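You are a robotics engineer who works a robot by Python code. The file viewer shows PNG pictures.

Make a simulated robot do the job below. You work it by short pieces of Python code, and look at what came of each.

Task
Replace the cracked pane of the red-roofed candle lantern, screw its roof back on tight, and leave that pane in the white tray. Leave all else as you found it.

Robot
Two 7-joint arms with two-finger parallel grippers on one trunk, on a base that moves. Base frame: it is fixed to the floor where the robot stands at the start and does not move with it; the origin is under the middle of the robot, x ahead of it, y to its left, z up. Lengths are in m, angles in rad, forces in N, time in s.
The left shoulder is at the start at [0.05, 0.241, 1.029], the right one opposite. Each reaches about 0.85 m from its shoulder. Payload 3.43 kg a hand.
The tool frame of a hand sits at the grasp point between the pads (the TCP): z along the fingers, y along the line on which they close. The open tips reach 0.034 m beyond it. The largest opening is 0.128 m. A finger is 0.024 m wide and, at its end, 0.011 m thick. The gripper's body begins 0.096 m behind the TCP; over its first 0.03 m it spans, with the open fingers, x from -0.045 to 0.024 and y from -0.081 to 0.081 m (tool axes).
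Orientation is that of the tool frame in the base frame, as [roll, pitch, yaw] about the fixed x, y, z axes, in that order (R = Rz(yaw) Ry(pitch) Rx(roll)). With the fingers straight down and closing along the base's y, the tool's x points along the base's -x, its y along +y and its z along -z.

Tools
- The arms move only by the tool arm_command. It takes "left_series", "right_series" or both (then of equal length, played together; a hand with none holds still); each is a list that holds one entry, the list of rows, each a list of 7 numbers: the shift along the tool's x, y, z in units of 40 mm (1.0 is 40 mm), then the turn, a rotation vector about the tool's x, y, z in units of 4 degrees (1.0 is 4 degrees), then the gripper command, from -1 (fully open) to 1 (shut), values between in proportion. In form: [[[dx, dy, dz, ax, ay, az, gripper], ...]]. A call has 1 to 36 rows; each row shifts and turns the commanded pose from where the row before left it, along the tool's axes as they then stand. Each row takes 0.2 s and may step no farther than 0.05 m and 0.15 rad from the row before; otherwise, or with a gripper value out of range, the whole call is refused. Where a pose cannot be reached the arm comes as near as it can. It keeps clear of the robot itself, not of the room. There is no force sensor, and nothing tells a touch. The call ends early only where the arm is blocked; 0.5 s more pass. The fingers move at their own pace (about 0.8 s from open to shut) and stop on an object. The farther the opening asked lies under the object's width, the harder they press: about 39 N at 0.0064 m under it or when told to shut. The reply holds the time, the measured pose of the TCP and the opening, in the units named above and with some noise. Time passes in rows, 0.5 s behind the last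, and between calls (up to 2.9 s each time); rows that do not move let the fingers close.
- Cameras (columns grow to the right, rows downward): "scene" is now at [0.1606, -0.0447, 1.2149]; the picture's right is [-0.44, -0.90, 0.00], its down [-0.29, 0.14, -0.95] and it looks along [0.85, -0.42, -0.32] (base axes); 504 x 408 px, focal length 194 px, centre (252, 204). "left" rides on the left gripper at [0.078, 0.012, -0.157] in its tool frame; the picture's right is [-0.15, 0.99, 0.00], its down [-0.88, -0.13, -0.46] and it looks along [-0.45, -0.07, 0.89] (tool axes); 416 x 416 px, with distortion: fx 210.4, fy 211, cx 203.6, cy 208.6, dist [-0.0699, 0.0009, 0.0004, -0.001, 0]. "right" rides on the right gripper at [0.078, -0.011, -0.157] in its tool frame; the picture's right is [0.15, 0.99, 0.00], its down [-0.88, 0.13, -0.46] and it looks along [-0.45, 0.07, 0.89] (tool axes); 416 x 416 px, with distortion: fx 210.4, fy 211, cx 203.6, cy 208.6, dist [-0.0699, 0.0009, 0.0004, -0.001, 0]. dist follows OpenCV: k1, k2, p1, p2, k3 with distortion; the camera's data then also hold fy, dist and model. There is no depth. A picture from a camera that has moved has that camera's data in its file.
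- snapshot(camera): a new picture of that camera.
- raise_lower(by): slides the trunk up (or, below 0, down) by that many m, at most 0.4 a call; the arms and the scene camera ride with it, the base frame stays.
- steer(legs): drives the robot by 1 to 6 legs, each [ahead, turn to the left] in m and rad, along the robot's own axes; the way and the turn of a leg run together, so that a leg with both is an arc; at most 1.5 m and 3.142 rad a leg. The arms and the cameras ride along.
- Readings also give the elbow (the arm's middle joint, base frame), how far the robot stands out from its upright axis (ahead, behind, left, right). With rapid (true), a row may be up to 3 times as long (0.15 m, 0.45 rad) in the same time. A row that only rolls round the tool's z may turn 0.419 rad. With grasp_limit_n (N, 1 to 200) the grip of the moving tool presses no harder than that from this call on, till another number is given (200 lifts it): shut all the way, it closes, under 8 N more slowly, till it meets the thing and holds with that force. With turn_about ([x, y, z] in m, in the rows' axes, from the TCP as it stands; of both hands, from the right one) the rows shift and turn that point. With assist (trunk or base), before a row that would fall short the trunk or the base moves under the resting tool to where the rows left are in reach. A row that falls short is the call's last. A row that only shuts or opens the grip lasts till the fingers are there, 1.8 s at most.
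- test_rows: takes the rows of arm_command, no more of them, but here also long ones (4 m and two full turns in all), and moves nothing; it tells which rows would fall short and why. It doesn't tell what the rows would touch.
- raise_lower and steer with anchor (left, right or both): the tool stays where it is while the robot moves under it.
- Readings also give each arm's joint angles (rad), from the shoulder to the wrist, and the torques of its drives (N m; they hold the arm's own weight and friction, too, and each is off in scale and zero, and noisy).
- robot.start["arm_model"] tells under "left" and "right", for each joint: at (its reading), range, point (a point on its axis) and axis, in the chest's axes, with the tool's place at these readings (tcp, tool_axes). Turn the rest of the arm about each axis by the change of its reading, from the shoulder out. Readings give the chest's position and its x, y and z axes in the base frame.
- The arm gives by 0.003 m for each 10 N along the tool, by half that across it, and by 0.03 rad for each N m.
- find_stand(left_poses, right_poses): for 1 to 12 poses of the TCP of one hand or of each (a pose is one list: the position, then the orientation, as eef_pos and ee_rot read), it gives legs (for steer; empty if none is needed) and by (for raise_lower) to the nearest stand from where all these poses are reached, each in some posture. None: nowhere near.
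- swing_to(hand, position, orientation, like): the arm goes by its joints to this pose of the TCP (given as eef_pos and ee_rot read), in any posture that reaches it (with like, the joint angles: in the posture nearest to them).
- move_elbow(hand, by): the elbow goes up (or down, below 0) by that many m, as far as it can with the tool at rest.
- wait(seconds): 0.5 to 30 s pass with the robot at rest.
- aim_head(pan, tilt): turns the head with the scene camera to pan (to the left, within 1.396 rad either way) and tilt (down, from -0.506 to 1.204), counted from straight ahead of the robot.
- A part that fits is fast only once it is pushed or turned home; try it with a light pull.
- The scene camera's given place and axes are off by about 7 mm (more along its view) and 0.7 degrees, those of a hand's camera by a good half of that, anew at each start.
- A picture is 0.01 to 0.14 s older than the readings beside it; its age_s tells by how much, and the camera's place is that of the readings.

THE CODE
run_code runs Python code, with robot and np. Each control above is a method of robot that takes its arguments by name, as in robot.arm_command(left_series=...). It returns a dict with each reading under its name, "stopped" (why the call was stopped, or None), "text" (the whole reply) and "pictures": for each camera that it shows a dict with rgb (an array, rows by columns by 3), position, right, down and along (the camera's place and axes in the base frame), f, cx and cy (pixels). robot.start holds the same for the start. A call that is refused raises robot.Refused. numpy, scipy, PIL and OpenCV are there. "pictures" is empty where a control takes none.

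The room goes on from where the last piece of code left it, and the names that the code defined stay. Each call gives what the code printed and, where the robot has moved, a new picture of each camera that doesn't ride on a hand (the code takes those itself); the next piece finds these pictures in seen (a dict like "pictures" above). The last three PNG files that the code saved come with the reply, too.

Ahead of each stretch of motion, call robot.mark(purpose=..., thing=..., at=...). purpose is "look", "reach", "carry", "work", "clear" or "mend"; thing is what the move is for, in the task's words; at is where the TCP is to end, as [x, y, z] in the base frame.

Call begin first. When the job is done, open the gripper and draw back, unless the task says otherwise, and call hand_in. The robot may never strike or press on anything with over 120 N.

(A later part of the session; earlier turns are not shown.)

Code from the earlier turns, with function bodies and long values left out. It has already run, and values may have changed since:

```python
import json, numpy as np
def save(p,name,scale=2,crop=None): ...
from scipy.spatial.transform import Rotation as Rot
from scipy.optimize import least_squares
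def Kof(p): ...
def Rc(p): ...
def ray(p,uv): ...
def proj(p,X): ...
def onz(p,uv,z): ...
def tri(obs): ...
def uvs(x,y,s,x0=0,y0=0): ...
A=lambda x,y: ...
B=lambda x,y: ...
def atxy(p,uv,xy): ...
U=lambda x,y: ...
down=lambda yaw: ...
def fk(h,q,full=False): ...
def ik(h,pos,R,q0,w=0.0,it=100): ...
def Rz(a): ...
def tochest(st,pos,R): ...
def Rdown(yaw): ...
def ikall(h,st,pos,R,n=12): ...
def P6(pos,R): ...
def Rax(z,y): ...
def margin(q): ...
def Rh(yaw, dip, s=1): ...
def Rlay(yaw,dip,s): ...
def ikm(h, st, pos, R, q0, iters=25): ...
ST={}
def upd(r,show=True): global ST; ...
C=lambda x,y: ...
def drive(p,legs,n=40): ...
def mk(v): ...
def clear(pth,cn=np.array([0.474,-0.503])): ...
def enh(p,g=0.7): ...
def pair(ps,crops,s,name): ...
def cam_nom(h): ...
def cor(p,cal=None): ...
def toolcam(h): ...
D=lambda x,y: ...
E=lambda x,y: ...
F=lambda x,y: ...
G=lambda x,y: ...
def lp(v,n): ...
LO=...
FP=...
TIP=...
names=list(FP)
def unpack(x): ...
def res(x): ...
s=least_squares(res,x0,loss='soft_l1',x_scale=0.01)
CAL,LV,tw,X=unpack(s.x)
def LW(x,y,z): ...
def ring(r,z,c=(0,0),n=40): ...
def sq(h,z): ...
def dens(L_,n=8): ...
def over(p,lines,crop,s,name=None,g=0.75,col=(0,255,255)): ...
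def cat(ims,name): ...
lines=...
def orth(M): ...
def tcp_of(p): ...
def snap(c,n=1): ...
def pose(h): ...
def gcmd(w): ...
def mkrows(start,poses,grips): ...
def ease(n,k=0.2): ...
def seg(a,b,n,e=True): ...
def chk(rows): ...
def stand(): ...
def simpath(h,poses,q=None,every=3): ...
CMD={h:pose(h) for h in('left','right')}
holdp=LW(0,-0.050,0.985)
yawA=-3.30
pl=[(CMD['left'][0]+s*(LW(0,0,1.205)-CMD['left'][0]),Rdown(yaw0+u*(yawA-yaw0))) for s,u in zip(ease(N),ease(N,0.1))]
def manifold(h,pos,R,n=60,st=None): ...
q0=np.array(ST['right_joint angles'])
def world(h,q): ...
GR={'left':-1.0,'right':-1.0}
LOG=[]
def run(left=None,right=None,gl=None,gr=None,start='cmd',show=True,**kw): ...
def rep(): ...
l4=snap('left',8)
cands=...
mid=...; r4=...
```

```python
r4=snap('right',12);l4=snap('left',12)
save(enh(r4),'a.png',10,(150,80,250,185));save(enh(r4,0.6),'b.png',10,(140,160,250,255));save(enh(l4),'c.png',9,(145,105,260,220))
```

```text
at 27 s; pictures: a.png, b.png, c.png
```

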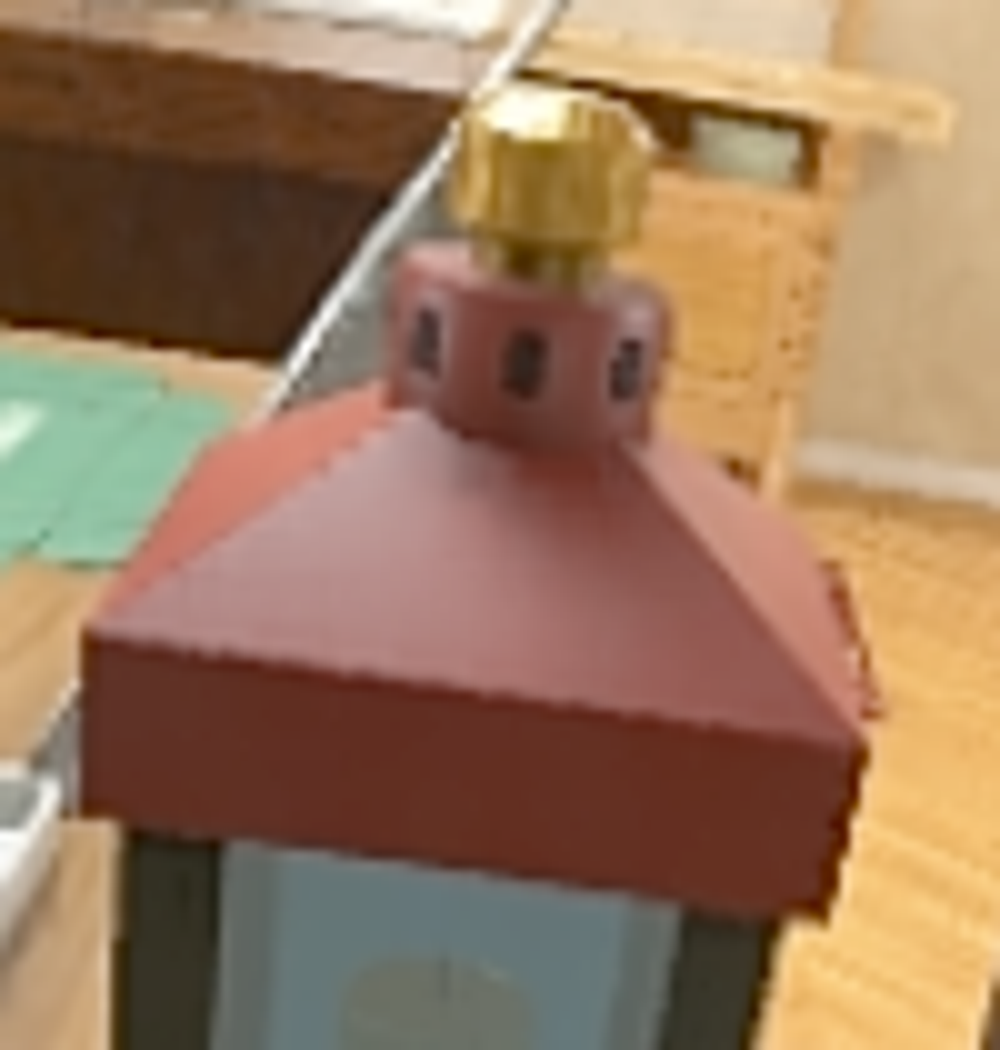

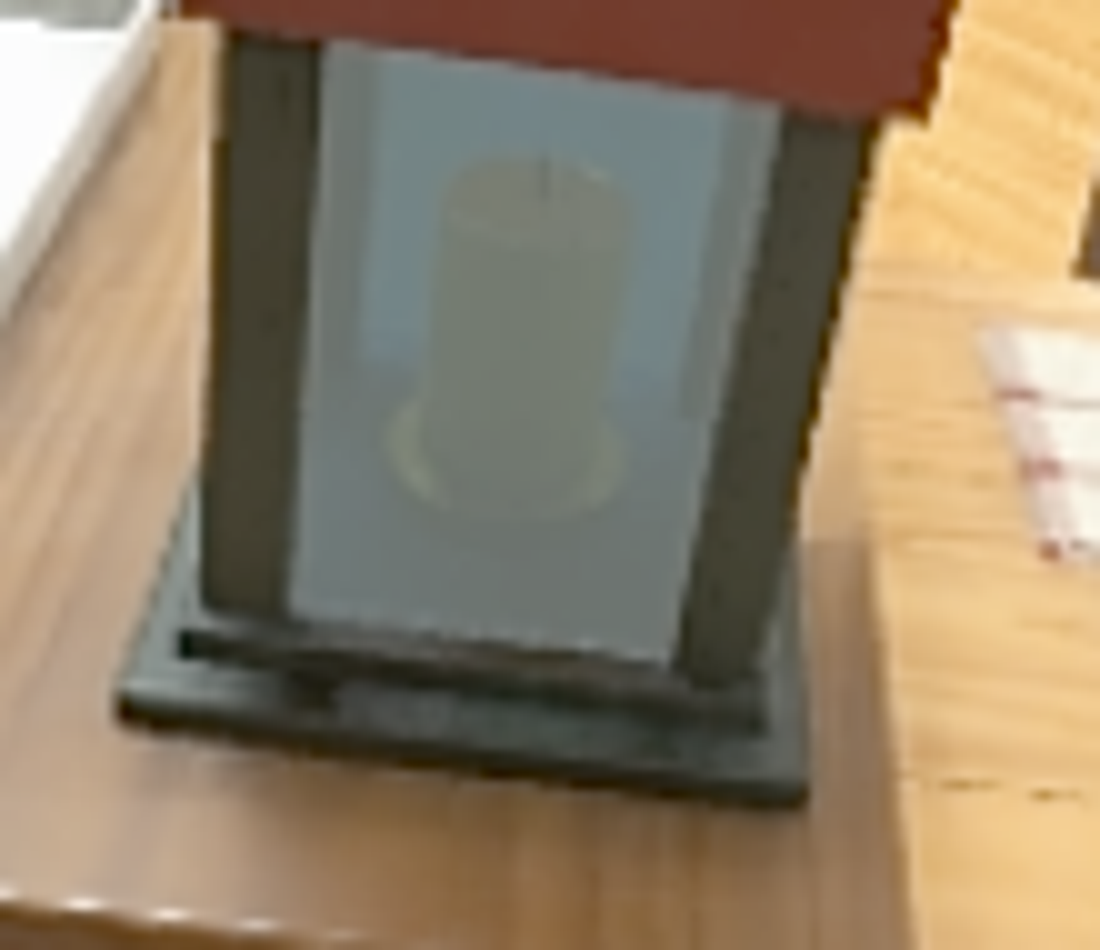

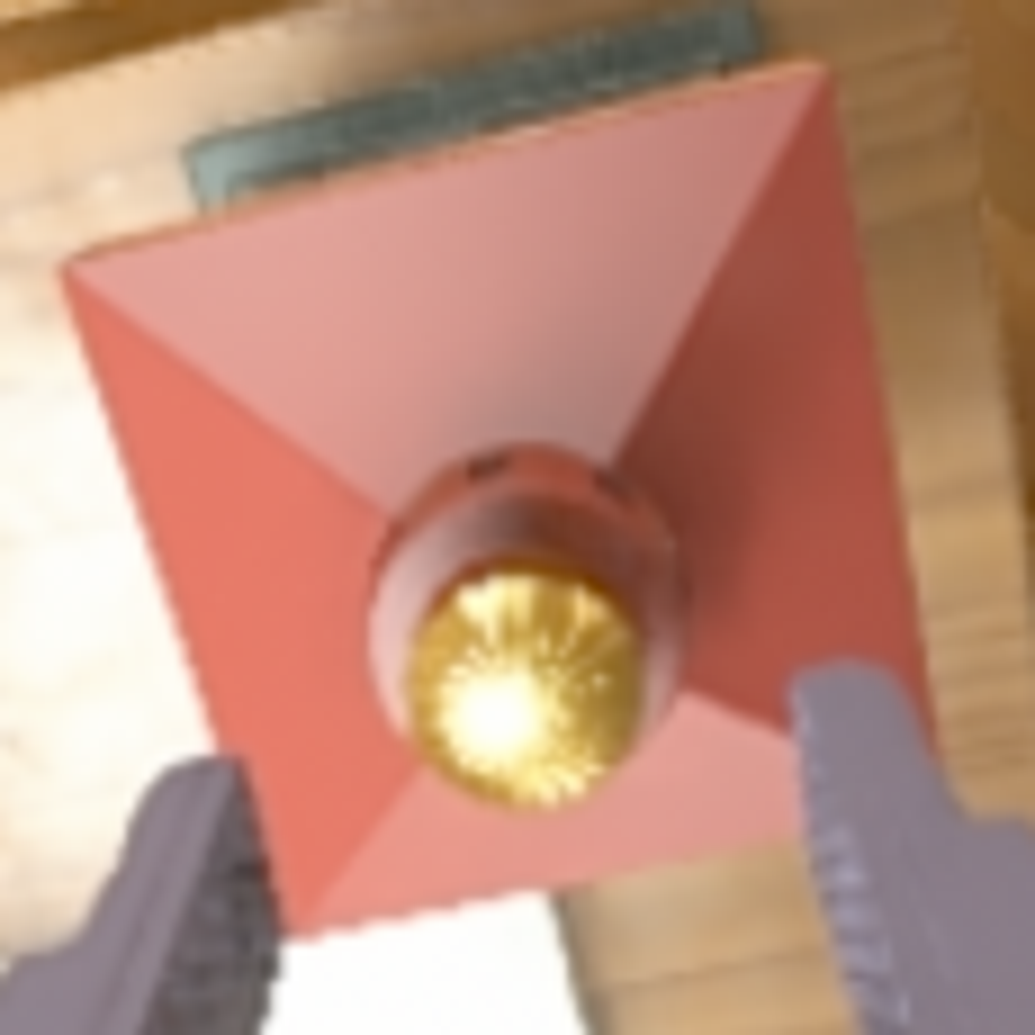

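```python
H=lambda x,y: uvs(x,y,10,150,80); I_=lambda x,y: uvs(x,y,10,140,160); J_=lambda x,y: uvs(x,y,9,145,105)
LO+=[(r4,'emm',H(80,630)),(r4,'epm',H(872,740)),(r4,'smm',H(78,812)),(r4,'spm',H(828,925)),(r4,'tmm',I_(115,722)),(r4,'tpm',I_(806,812)),(r4,'bmm',I_(110,695)),(r4,'bpm',I_(811,783)),
(l4,'epp',J_(57,267)),(l4,'epm',J_(830,62)),(l4,'emp',J_(290,944)),(l4,'tpp',J_(180,146)),(l4,'tpm',J_(755,0))]
TIPG=[('left',[1,-1],J_(240,755),0.0596),('left',[1,1],J_(788,678),0.0596)]
def res(x):
    cal,v,tw,X=unpack(x); out=[];cc={}
    def cp(p):
        if id(p) not in cc: cc[id(p)]=cor(p,cal)
        return cc[id(p)]
    for p,n,uv in LO: out+=list((proj(cp(p),lp(v,n))[0]-uv)/(0.5 if p['cam']!='scene' else 0.7))
    for n,Xi in zip(names,X):
        for p,uv in FP[n]: out+=list((proj(cp(p),Xi)[0]-uv)/0.8)
    for h,(sx,sy),uv in TIP: out+=list((proj(cor(toolcam(h),cal),[sx*tw,sy*0.064,0.034])[0]-uv)/1.0)
    for h,(sx,sy),uv,g in TIPG: out+=list((proj(cor(toolcam(h),cal),[sx*tw,sy*g/2,0.034])[0]-uv)/1.0)
    out+=list(x[:18]/np.array([.007,.007,.01,.012,.012,.012]+[.004,.004,.007,.007,.007,.007]*2))
    return np.array(out)
s=least_squares(res,s.x,loss='soft_l1',x_scale=0.01)
CAL,LV,tw,X=unpack(s.x);print(CAL,LV,tw);print(dict(zip(names,X.round(4).tolist())));print(np.sqrt(np.mean(s.fun**2)),s.fun[2*len(LO)-26:2*len(LO)].round(1),s.fun[-36:].round(1))
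sd=np.sqrt(np.diag(np.linalg.inv(s.jac.T@s.jac)));print(sd[:28]*1e3)
lines=[ring(0.023,1.088),ring(0.023,1.107),ring(0.009,1.110),ring(0.016,1.117),ring(0.016,1.132),[LW(0,0,1.139)],sq(LV[3],LV[4])]+[[LW(a*0.055,b*0.055,0.895),LW(a*0.055,b*0.055,1.028)] for a,b in[(-1,-1),(1,-1)]]+[sq(LV[6],LV[7])]
over(r4,lines,(150,80,250,200),9,'a.png');over(l4,lines,(145,105,260,220),9,'b.png')
```

```text
{'scene': array([ 0.0047,  0.0053,  0.0099,  0.0166, -0.0002,  0.0032]), 'left': array([ 0.0012, -0.0023, -0.0063,  0.0008, -0.0048,  0.0014]), 'right': array([-0.0003, -0.0003,  0.008 , -0.0049,  0.0015,  0.0021])} [ 0.8901 -0.4081 -0.0675  0.0608  1.0604  1.0306  0.0686  0.8919  0.884 ] 0.011341702739112197
{'corner': [0.473, -0.491, 0.8753], 'standn': [0.5714, 0.0039, 0.8889], 'standr': [0.6269, -0.0645, 0.8885], 'spfar': [0.6753, 0.0339, 1.0403], 'spnear': [0.6038, -0.0216, 1.041], 'crack': [0.8387, -0.4106, 0.9781], 'hearth': [0.881, -1.2563, 0.0111], 'dcorner': [0.9729, -0.8233, 0.7499], 'wcorner': [0.9652, -0.5331, 0.8819], 'board': [0.7576, -0.1218, 0.8871]}
0.6011924806583736 [ 0.7 -0.2 -0.4  1.1  0.1  0.1 -0.  -1.   0.2  1.   0.3  0.1  1.2  0.3
  0.8  0.2  0.6  0.6 -0.2  1.6 -0.8  0.3  1.6 -0.  -1.  -0.6] [ 0.4 -0.3  0.3 -1.1 -0.1 -0.1 -0.7 -0.4 -0.8 -0.2 -0.9 -0.8 -0.6 -0.3
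  1.  -0.7 -0.3 -0.6  0.7  0.8  1.   1.4 -0.   0.3  0.3 -0.6 -0.9  0.1
 -0.7  0.2 -0.1 -0.1  1.1 -0.7  0.2  0.3]
[1.6919 1.5605 1.6664 2.2395 2.5327 2.3665 0.6967 0.7318 1.0427 1.8089
 1.6989 1.8778 0.8431 0.9223 1.3119 2.2471 1.7237 1.8273 0.3898 0.5135
 3.6928 0.2312 0.7944 0.8579 0.3724 1.2991 1.0959 0.461 ]
at 27 s; pictures: a.png, b.png
```

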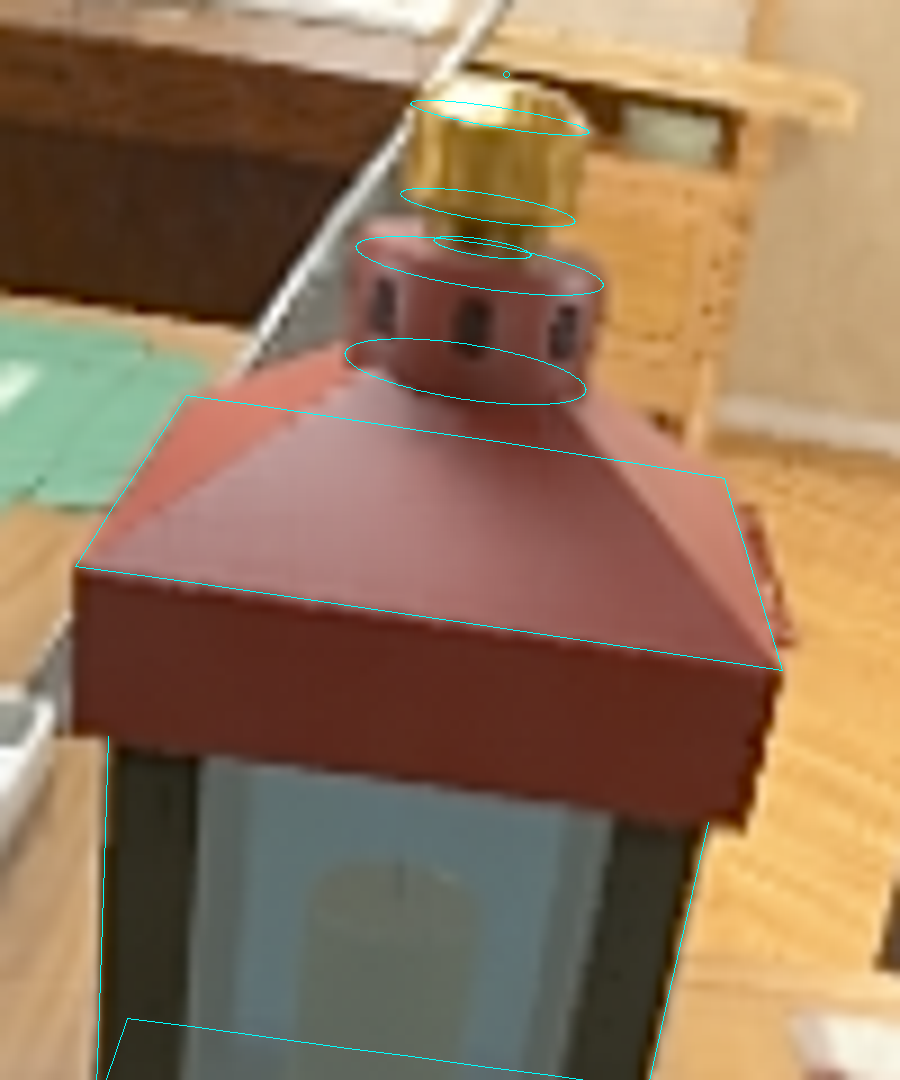

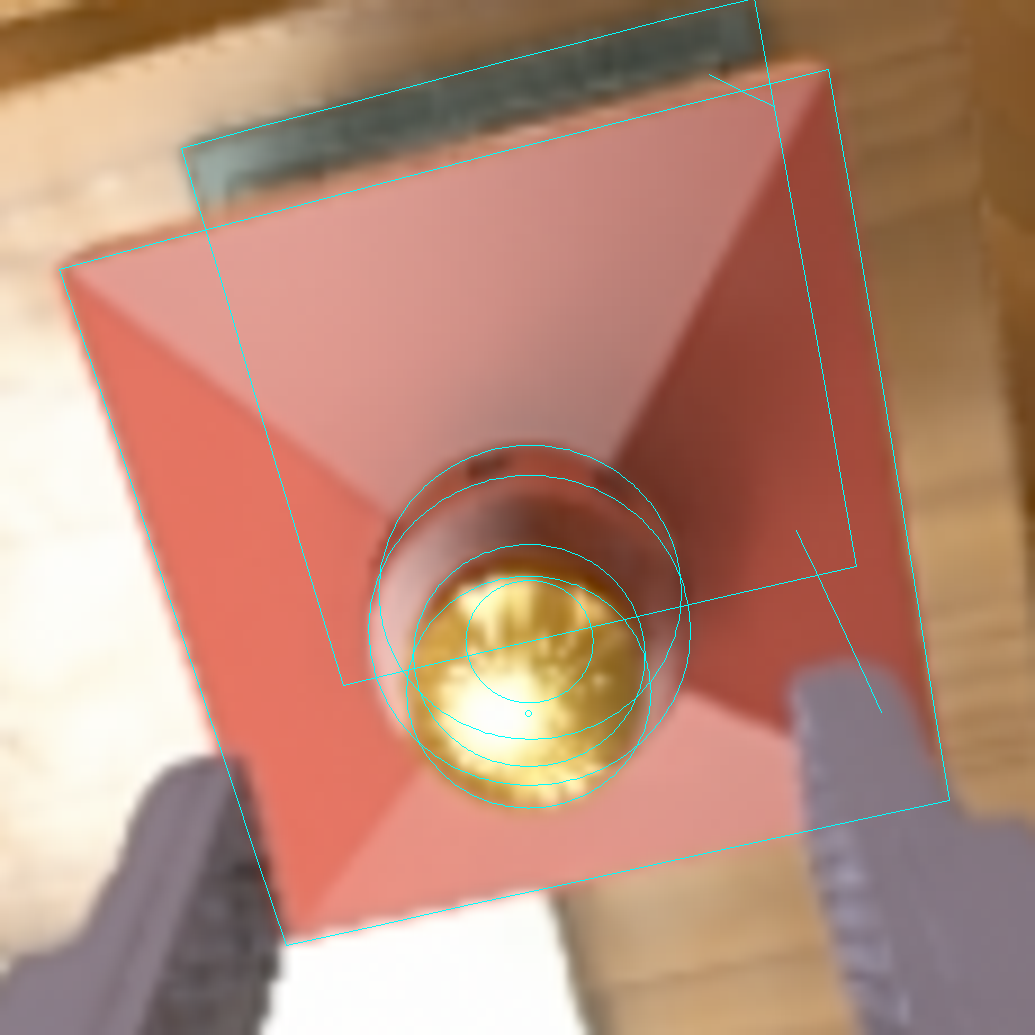

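```python
def bez(pts,s):
    pts=np.array(pts,float)
    while len(pts)>1: pts=pts[:-1]*(1-s)+pts[1:]*s
    return pts[0]
def curve(a,ctrl,b,n,rend=1.0,rstart=0.0,k=0.2):
    ss=np.linspace(0,1,200);pp=np.array([bez([a[0],*ctrl,b[0]],s) for s in ss]);d=np.r_[0,np.cumsum(np.linalg.norm(np.diff(pp,axis=0),axis=1))];d/=d[-1]
    rv=Rot.from_matrix(a[1].T@b[1]).as_rotvec();out=[]
    for u in ease(n,k):
        s=np.interp(u,d,ss); w=np.clip((u-rstart)/(rend-rstart),0,1)
        out.append((bez([a[0],*ctrl,b[0]],s),a[1]@Rot.from_rotvec(w*rv).as_matrix()))
    return out
def test(left=None,right=None,gl=None,gr=None,**kw):
    a={}
    for h,ps,g in(('left',left,gl),('right',right,gr)):
        if ps is None: continue
        a[h+'_series']=[mkrows(CMD[h],ps,[GR[h]]*len(ps))]; print(h,chk(a[h+'_series'][0]))
    t=robot.test_rows(**a,**kw);print(t['text']);return t
Rhold=Rh(np.pi/2+LV[2],-np.radians(10)); holdp=LW(0,-0.050,0.987)
pr=curve(CMD['right'],[holdp-Rhold[:,2]*0.13,holdp-Rhold[:,2]*0.09],(holdp,Rhold),16,rend=0.65)
for p,R in pr: print((Rz(-LV[2])@(p+R[:,2]*0.034-np.r_[LV[:2],0])).round(3),end=' ')
t=test(right=pr)
if 'short' not in t['text'] or 'no row' in t['text'] or 'none' in t['text']:
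    run(right=pr)
    r5=snap('right',8);over(r5,lines,(0,0,416,290),2.8,'a.png')
```

```text
[ 0.01  -0.201  1.066] [ 0.009 -0.195  1.058] [ 0.008 -0.187  1.045] [ 0.007 -0.178  1.032] [ 0.005 -0.168  1.02 ] [ 0.004 -0.157  1.009] [ 0.003 -0.144  0.999] [ 0.002 -0.13   0.991] [ 0.001 -0.114  0.986] [ 0.001 -0.098  0.985] [ 0.    -0.081  0.984] [ 0.    -0.064  0.985] [ 0.    -0.047  0.988] [ 0.    -0.032  0.99 ] [ 0.    -0.022  0.992] [-0.    -0.017  0.993] right (16, np.float64(0.0169), np.float64(0.035))
every row is in reach
t 30.8 stopped None ["right joints allow a turn about the tool's z of: [6.283, -1.222]"] base [0.5327, -0.8024, 0.268] [0.5341, -0.802, 1.227]
  left [ 0.8908 -0.4085  1.205 ] err mm [ 0.2 -0.2  0. ] rot mrad [-1. -5.  3.] gap 0.0596 q [2.142, 0.881, -1.679, 1.6, 1.951, -1.887, -2.806] tau [12.36, -2.86, 5.65, -1.67, 0.12, 0.02, 0.03]
  right [ 0.8856 -0.4578  0.9872] err mm [-1.2  0.2  0.2] rot mrad [ 1.  0. -2.] gap 0.1281 q [0.504, 0.063, -1.143, 1.414, -0.227, 0.213, -2.421] tau [9.65, -5.32, 3.28, 5.56, 0.09, 0.69, 0.0]
at 31 s; pictures: scene, a.png
```

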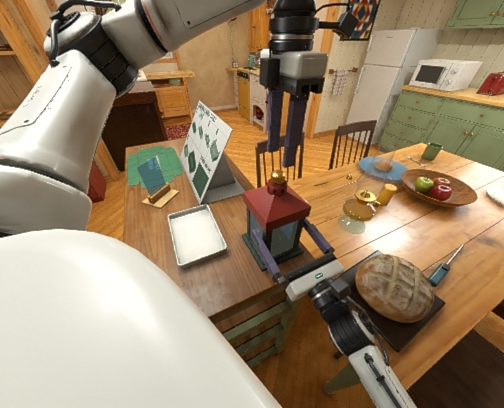

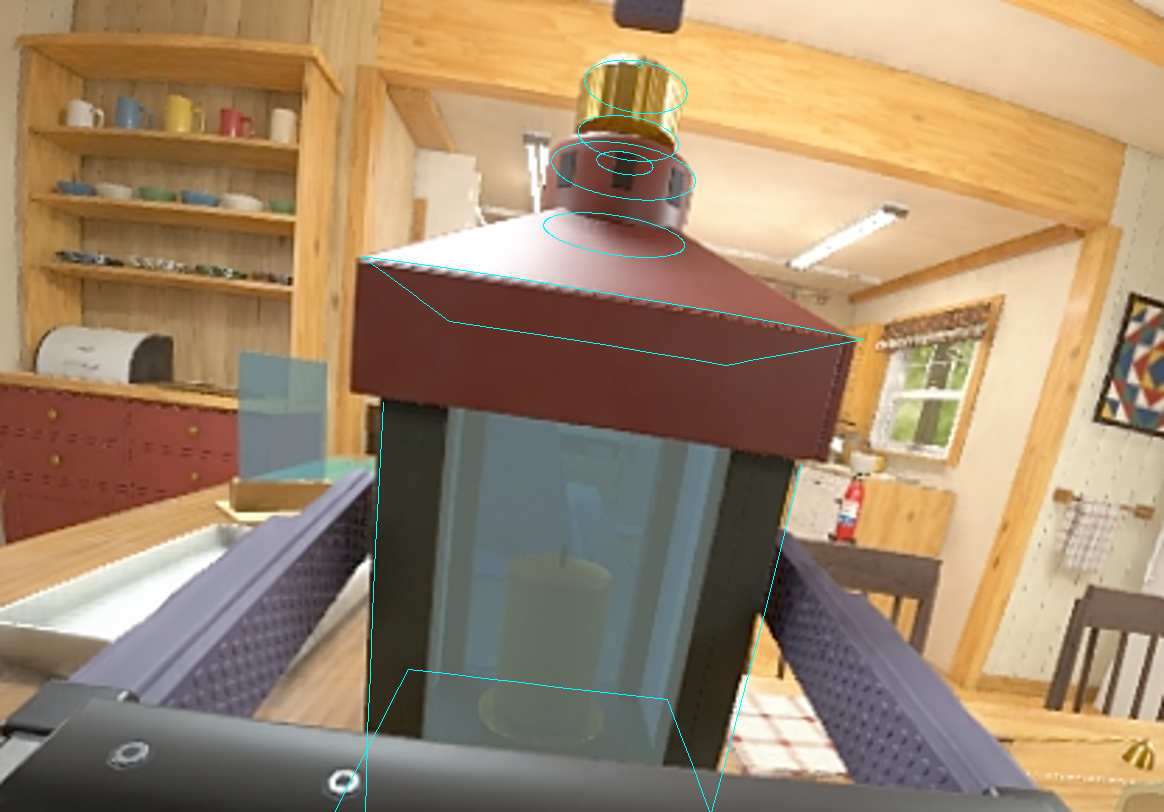

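```python
robot.mark(purpose="work",thing="lantern body, held steady",at=holdp.tolist())
run(right=[CMD['right']],gr=1.0,grasp_limit_n=30)
r6=snap('right',10);l5=snap('left',10)
over(r6,lines,(110,0,330,200),5,'a.png');over(l5,lines,(145,105,260,220),9,'b.png')
```

```text
t 32.1 stopped None ["right joints allow a turn about the tool's z of: [6.283, -1.222]"] base [0.5327, -0.8024, 0.268] [0.5341, -0.8021, 1.227]
  left [ 0.8907 -0.4086  1.205 ] err mm [ 0.1 -0.3  0. ] rot mrad [-1. -5.  3.] gap 0.0596 q [2.142, 0.881, -1.679, 1.6, 1.951, -1.887, -2.806] tau [12.06, -2.71, 5.99, -2.29, 0.06, 0.07, 0.01]
  right [ 0.8852 -0.4578  0.9874] err mm [-1.6  0.2  0.4] rot mrad [ 1.  0. -2.] gap 0.1118 q [0.506, 0.063, -1.143, 1.415, -0.227, 0.213, -2.421] tau [8.97, -5.51, 3.85, 5.57, 0.06, 0.77, -0.09]
at 32 s; pictures: scene, a.png, b.png
```

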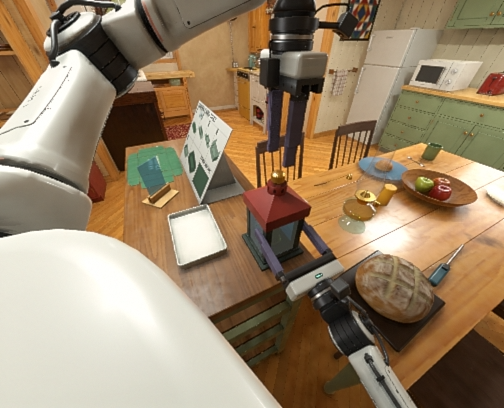

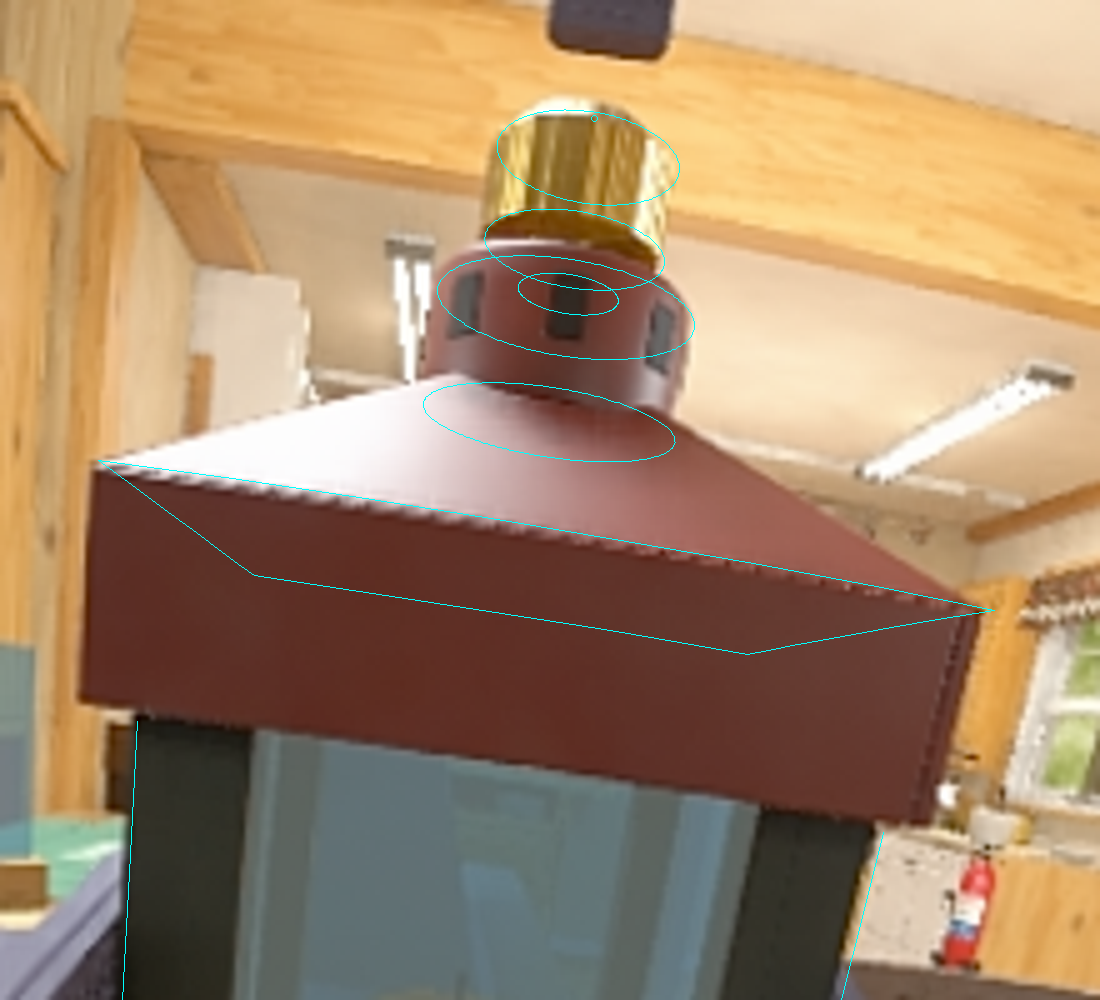

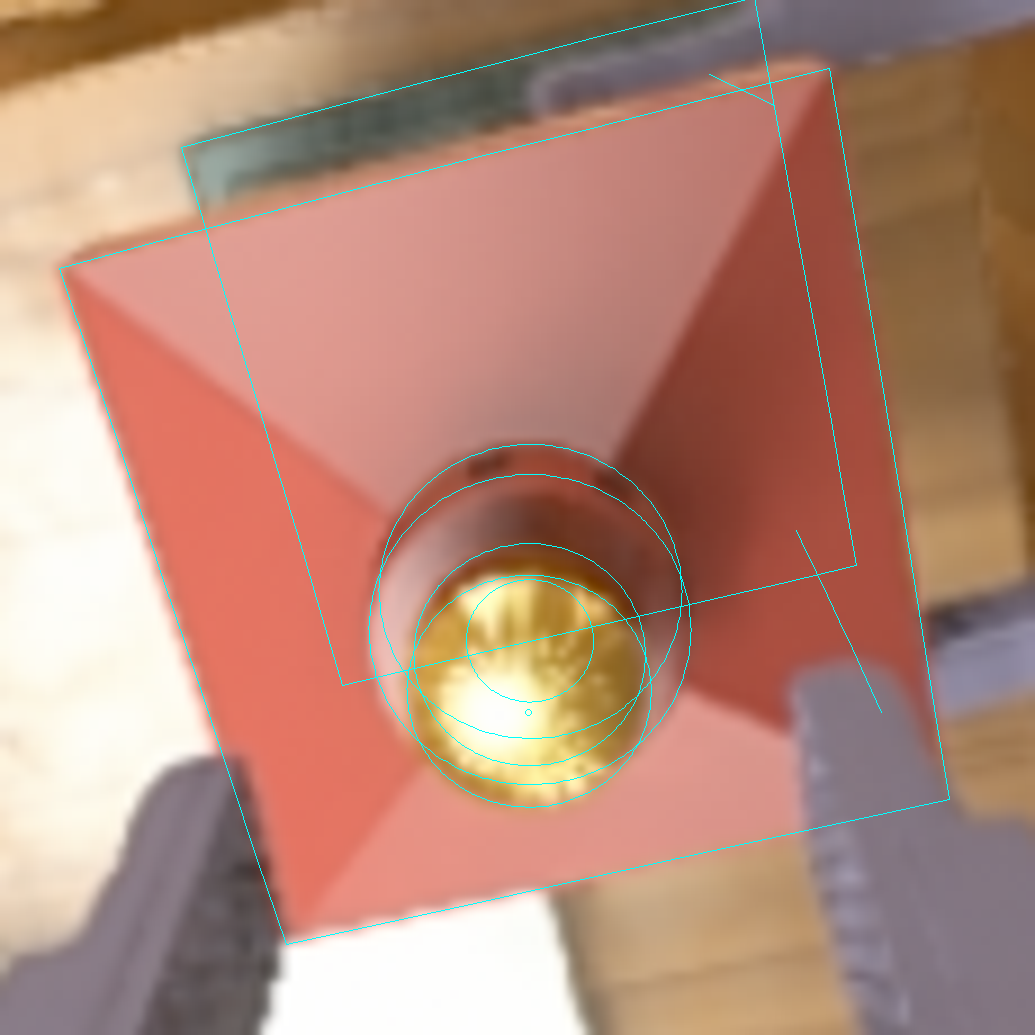

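```python
K_=lambda x,y: uvs(x,y,5,110,0)
LO+=[(r6,'emm',K_(91,464)),(r6,'epm',K_(984,611)),(r6,'smm',K_(78,703)),(r6,'spm',K_(928,825))]
hp,hR=tcp_of(r6); lpz,lR=tcp_of(l5)
res0=res
def res1(x):
    cal,v,tw,X=unpack(x)
    out=list(res0(x))
    out.append(((Rz(-v[2])@(hp-np.r_[v[:2],0]))[0])/0.0004)
    return np.array(out)
s=least_squares(res1,s.x,loss='soft_l1',x_scale=0.01)
CAL,LV,tw,X=unpack(s.x);print(CAL,LV,tw,s.fun[-1]);print(np.sqrt(np.mean(s.fun**2)),s.fun[2*len(LO)-34:2*len(LO)].round(1))
def fingers(pose_,g,w=0.012):
    p,R=pose_;out=[]
    for sy in(-1,1):
        for y in(g/2,g/2+0.011):
            out.append([p+R@np.array(v) for v in[(w,sy*y,0.0),(w,sy*y,0.034),(-w,sy*y,0.034),(-w,sy*y,0.0)]])
    return out
lines=[ring(0.023,1.088),ring(0.023,1.107),ring(0.016,1.117),ring(0.016,1.132),sq(LV[3],LV[4])]
over(r6,lines+fingers((lpz,lR),0.0596),(170,0,280,100),9,'a.png');over(l5,lines+fingers((lpz,lR),0.0596),(145,105,260,220),9,'b.png')
```

```text
{'scene': array([0.0042, 0.0056, 0.0098, 0.0169, 0.0005, 0.0031]), 'left': array([ 0.0012, -0.0022, -0.0066,  0.0008, -0.0049,  0.0007]), 'right': array([ 0.001 , -0.0002,  0.0068, -0.0048, -0.0011,  0.0019])} [ 0.8899 -0.4081 -0.0673  0.0609  1.0605  1.0304  0.0688  0.8916  0.8839] 0.011365402682802846 -3.2606880878171465
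0.6650154470955261 [ 0.   0.1 -1.5  1.2 -0.5  0.5 -1.  -0.7 -0.2  0.8 -0.2  0.   0.8  0.3
  0.3  0.2  0.6  0.9 -0.1  2.  -0.8  0.6  1.6  0.1 -0.8 -0.5  0.6 -0.
 -0.3  0.1  0.6 -1.2  0.9  0.9]
at 32 s; pictures: a.png, b.png
```

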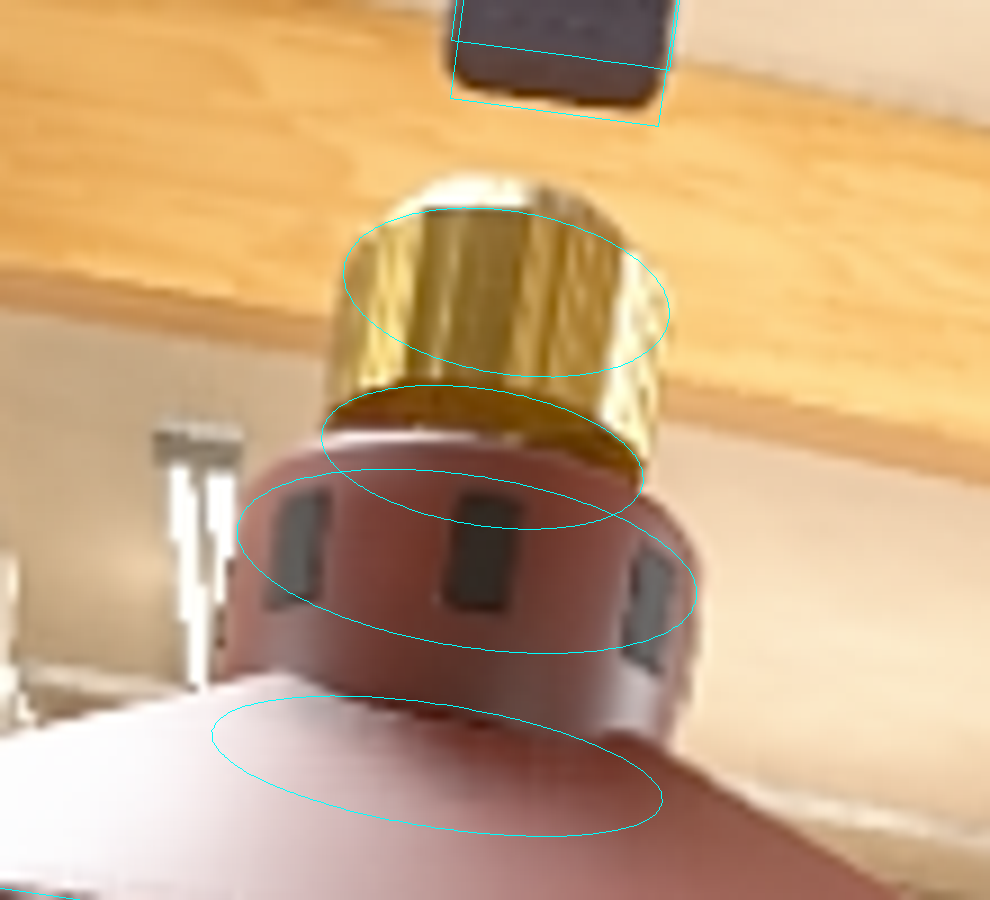

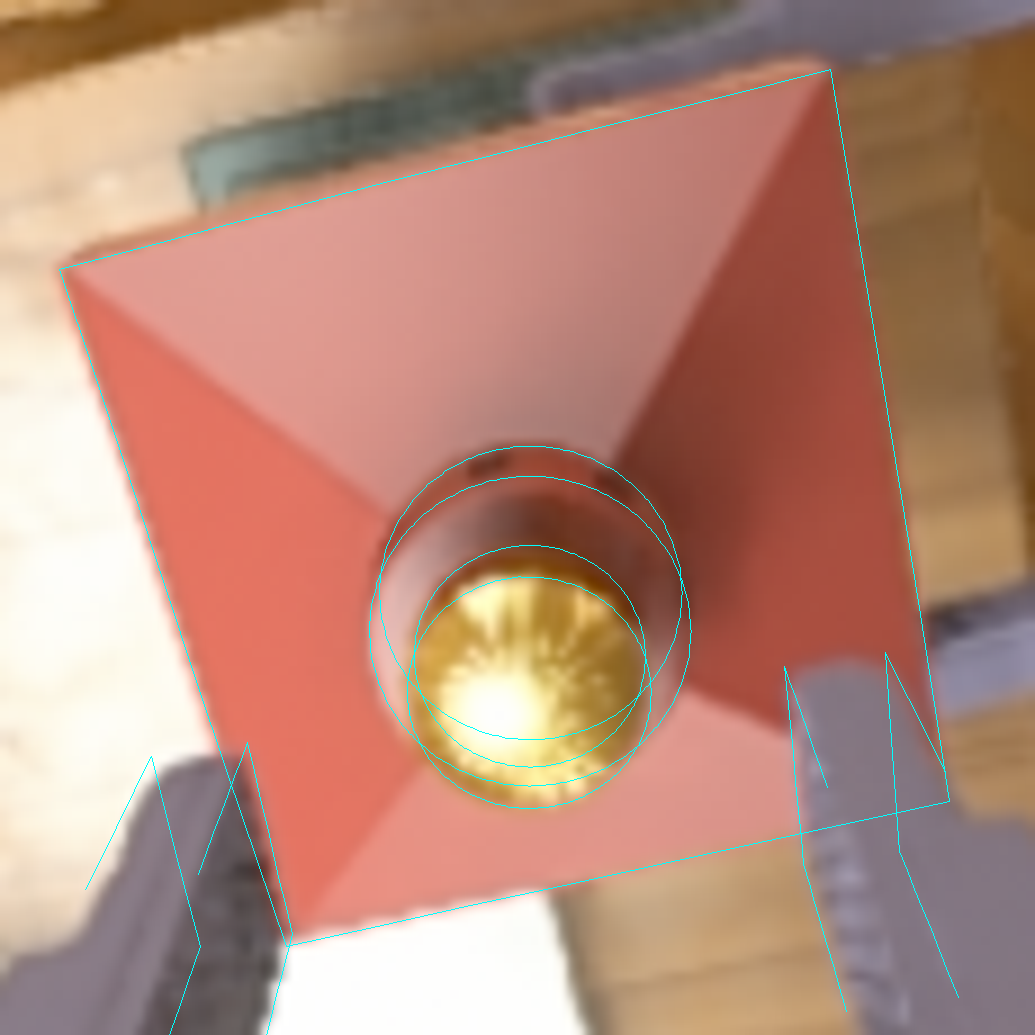

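```python
AX=np.array([0.8897,-0.4081])
zf=1.1485
robot.mark(purpose="reach",thing="finial nut on the lantern's roof",at=[*AX,zf])
pl=seg(CMD['left'],(np.r_[AX,zf],Rdown(yawA)),6)
run(left=pl,gl=[gcmd(0.06)]*2+[gcmd(0.046)]*4)
r7=snap('right',8);l6=snap('left',8)
over(r7,lines+fingers(tcp_of(l6),l6['gap']),(170,0,280,100),9,'a.png');over(l6,lines+fingers(tcp_of(l6),l6['gap']),(145,125,260,240),9,'b.png')
```

```text
t 33.7 stopped None ["left joints allow a turn about the tool's z of: [0.175, -5.934]"] base [0.5327, -0.8024, 0.268] [0.5336, -0.8035, 1.2285]
  left [ 0.8895 -0.4085  1.1476] err mm [-0.2 -0.4 -0.9] rot mrad [-0. -6.  2.] gap 0.0455 q [2.059, 0.944, -1.721, 1.719, 1.888, -1.768, -2.782] tau [12.04, -2.22, 5.94, -1.67, 0.07, 0.12, -0.01]
  right [ 0.8853 -0.4578  0.9874] err mm [-1.4  0.2  0.4] rot mrad [ 1.  1. -1.] gap 0.1119 q [0.504, 0.063, -1.143, 1.412, -0.227, 0.215, -2.421] tau [9.21, -5.49, 3.26, 5.42, 0.14, 1.12, 0.16]
at 34 s; pictures: scene, a.png, b.png
```

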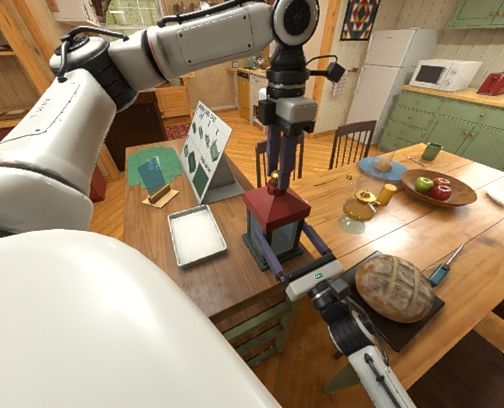

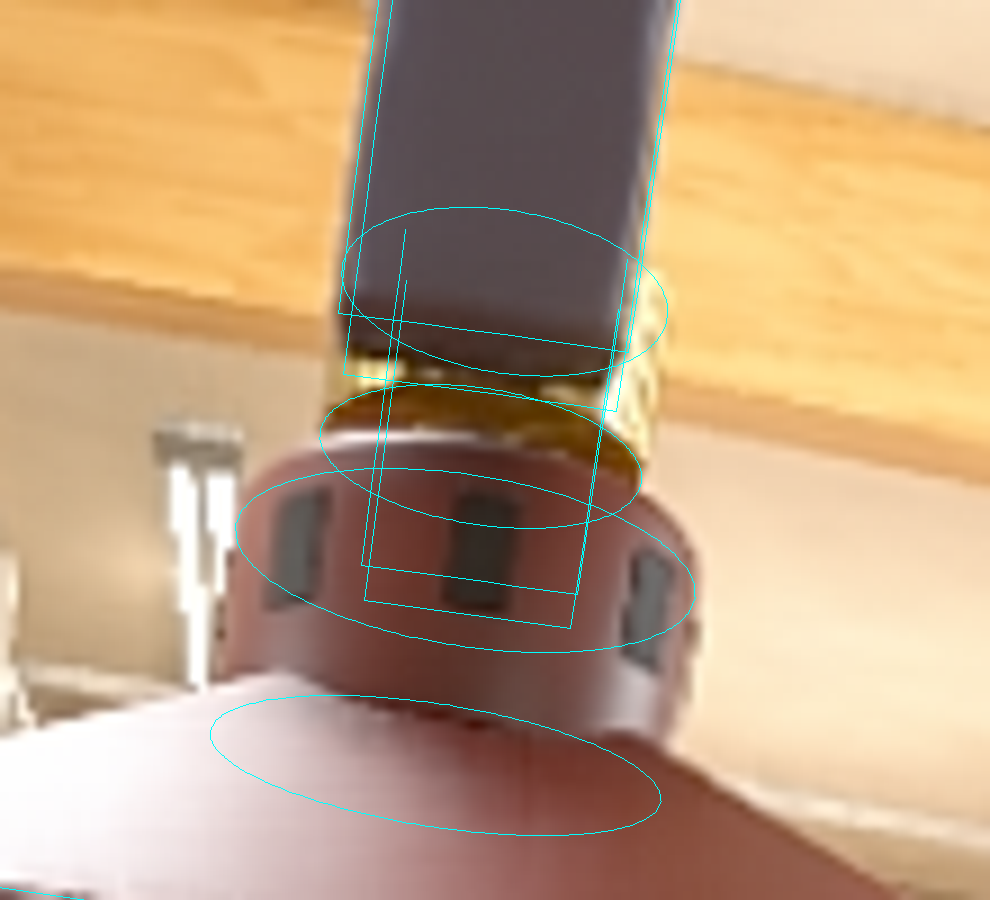

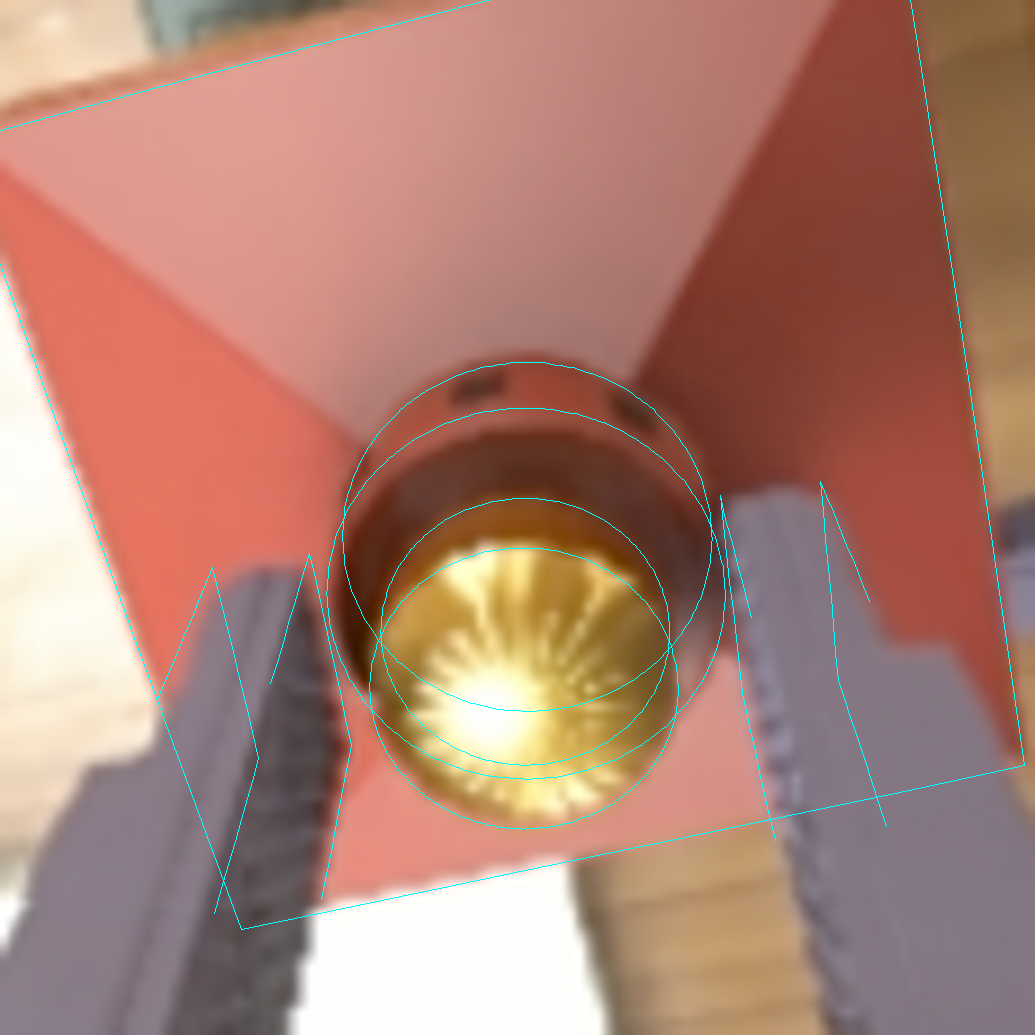

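```python
robot.mark(purpose="work",thing="finial nut, unscrewing it",at=[*AX,zf])
run(left=[CMD['left']],gl=1.0)
l7=snap('left',8);r8=snap('right',8)
yaw=yawA; zc=zf
def screw(dyaw,dz,step=0.145,k=0.08):
    global yaw,zc
    n=int(np.ceil(abs(dyaw)/step))
    while np.diff(np.r_[0,ease(n,k)]).max()*abs(dyaw)>0.149: n+=1
    ps=[(np.r_[AX,zc+u*dz],Rdown(yaw+u*dyaw)) for u in ease(n,k)]
    yaw+=dyaw;zc+=dz;return ps
ps=screw(np.pi,0.0012)
run(left=ps)
l8=snap('left',8);r9=snap('right',8)
cat([over(r8,lines,(180,10,270,100),6),over(r9,lines,(180,10,270,100),6)],'a.png');cat([over(l7,lines,(145,125,260,240),5),over(l8,lines,(145,125,260,240),5)],'b.png')
```

```text
t 34.9 stopped None ["left joints allow a turn about the tool's z of: [0.175, -5.934]"] base [0.5327, -0.8024, 0.268] [0.5337, -0.8034, 1.2284]
  left [ 0.8895 -0.4082  1.1477] err mm [-0.2 -0.1 -0.8] rot mrad [ 0. -7.  2.] gap 0.031 q [2.059, 0.944, -1.721, 1.719, 1.888, -1.77, -2.782] tau [11.64, -3.38, 6.44, -1.05, 0.69, 0.04, 0.09]
  right [ 0.8853 -0.4578  0.9874] err mm [-1.4  0.2  0.4] rot mrad [ 0.  1. -2.] gap 0.1118 q [0.503, 0.063, -1.143, 1.414, -0.227, 0.215, -2.421] tau [9.12, -5.21, 3.46, 5.25, 0.1, 0.56, -0.04]
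t 39.8 stopped None ["left joints allow a turn about the tool's z of: [3.316, -2.793]"] base [0.5327, -0.8024, 0.268] [0.5342, -0.8026, 1.2269]
  left [ 0.8913 -0.408   1.1485] err mm [ 1.6  0.1 -1.2] rot mrad [ 2. -5.  7.] gap 0.031 q [2.272, 0.901, -2.005, 1.716, 1.997, -1.644, 0.312] tau [14.0, -4.49, 7.62, -2.54, 1.0, -0.69, 0.08]
  right [ 0.8861 -0.4572  0.9868] err mm [-0.7  0.8 -0.2] rot mrad [-1. -1.  2.] gap 0.1118 q [0.508, 0.066, -1.147, 1.417, -0.227, 0.213, -2.417] tau [10.15, -4.18, 3.23, 4.27, 0.28, 0.5, 0.17]
at 40 s; pictures: scene, a.png, b.png
```

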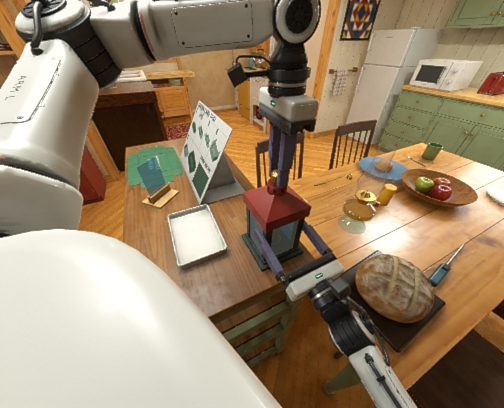

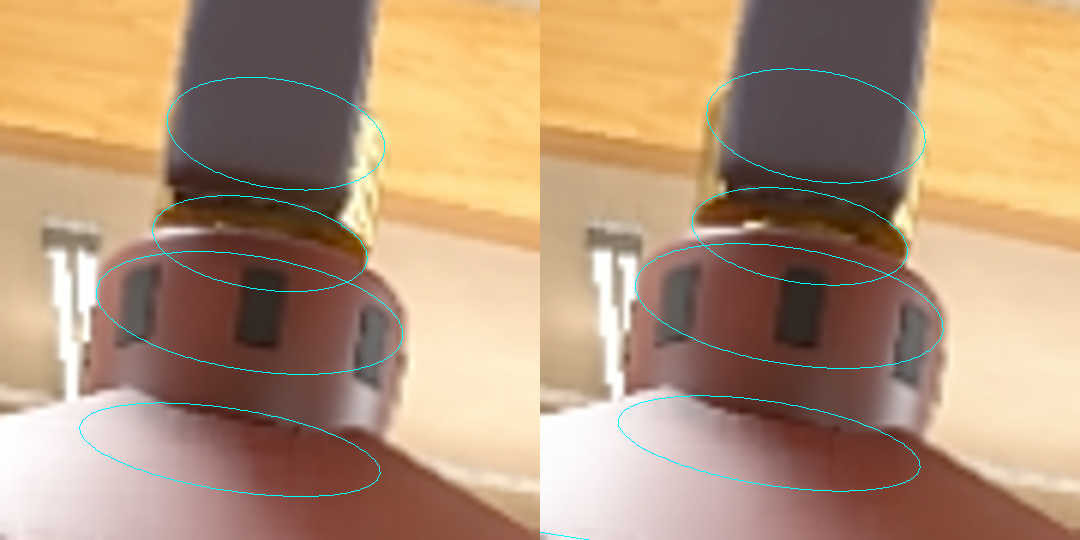

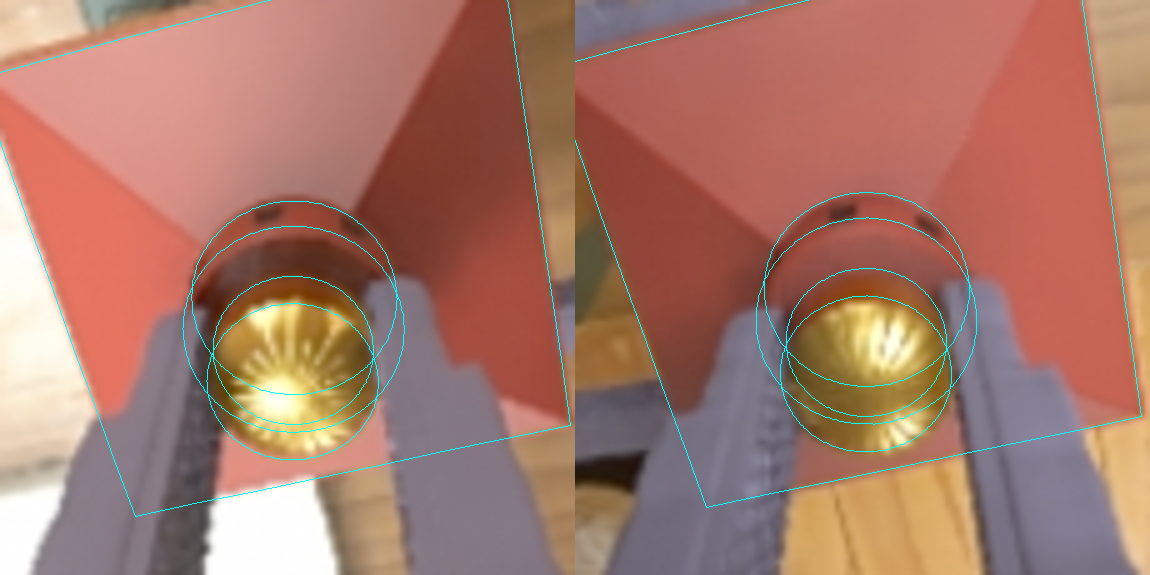

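```python
AX=np.array([0.8905,-0.4080]); OFF=np.array([0.001,0,0])
def screw(dyaw,dz,k=0.08):
    global yaw,zc
    n=int(np.ceil(abs(dyaw)/0.149))
    while np.diff(np.r_[0,ease(n,k)]).max()*abs(dyaw)>0.149: n+=1
    ps=[(np.r_[AX,zc+u*dz]-Rdown(yaw+u*dyaw)@OFF,Rdown(yaw+u*dyaw)) for u in ease(n,k)]
    yaw+=dyaw;zc+=dz;return ps
run(left=screw(2.62,0.001))
l9=snap('left',8);r10=snap('right',8)
cat([over(r8,lines,(180,10,270,100),6),over(r10,lines,(180,10,270,100),6)],'a.png');over(l9,lines,(145,125,260,240),5,'b.png')
p5=snap('scene',8);save(enh(p5),'c.png',12,(250,150,310,210))
```

```text
t 44.0 stopped None ["left joints allow a turn about the tool's z of: [5.934, -0.175]"] base [0.5327, -0.8024, 0.268] [0.5338, -0.8026, 1.2273]
  left [ 0.8914 -0.4073  1.1487] err mm [ 1.7  0.1 -2. ] rot mrad [ 0. -1.  7.] gap 0.031 q [2.445, 0.829, -2.258, 1.712, 2.114, -1.529, 2.869] tau [15.12, -4.85, 8.61, -3.83, 0.79, 0.83, 0.08]
  right [ 0.8863 -0.4573  0.9867] err mm [-0.5  0.6 -0.3] rot mrad [-1. -1.  1.] gap 0.1118 q [0.506, 0.066, -1.145, 1.417, -0.227, 0.213, -2.417] tau [8.61, -5.25, 3.49, 4.39, -0.07, 0.64, -0.17]
at 44 s; pictures: scene, a.png, b.png, c.png
```

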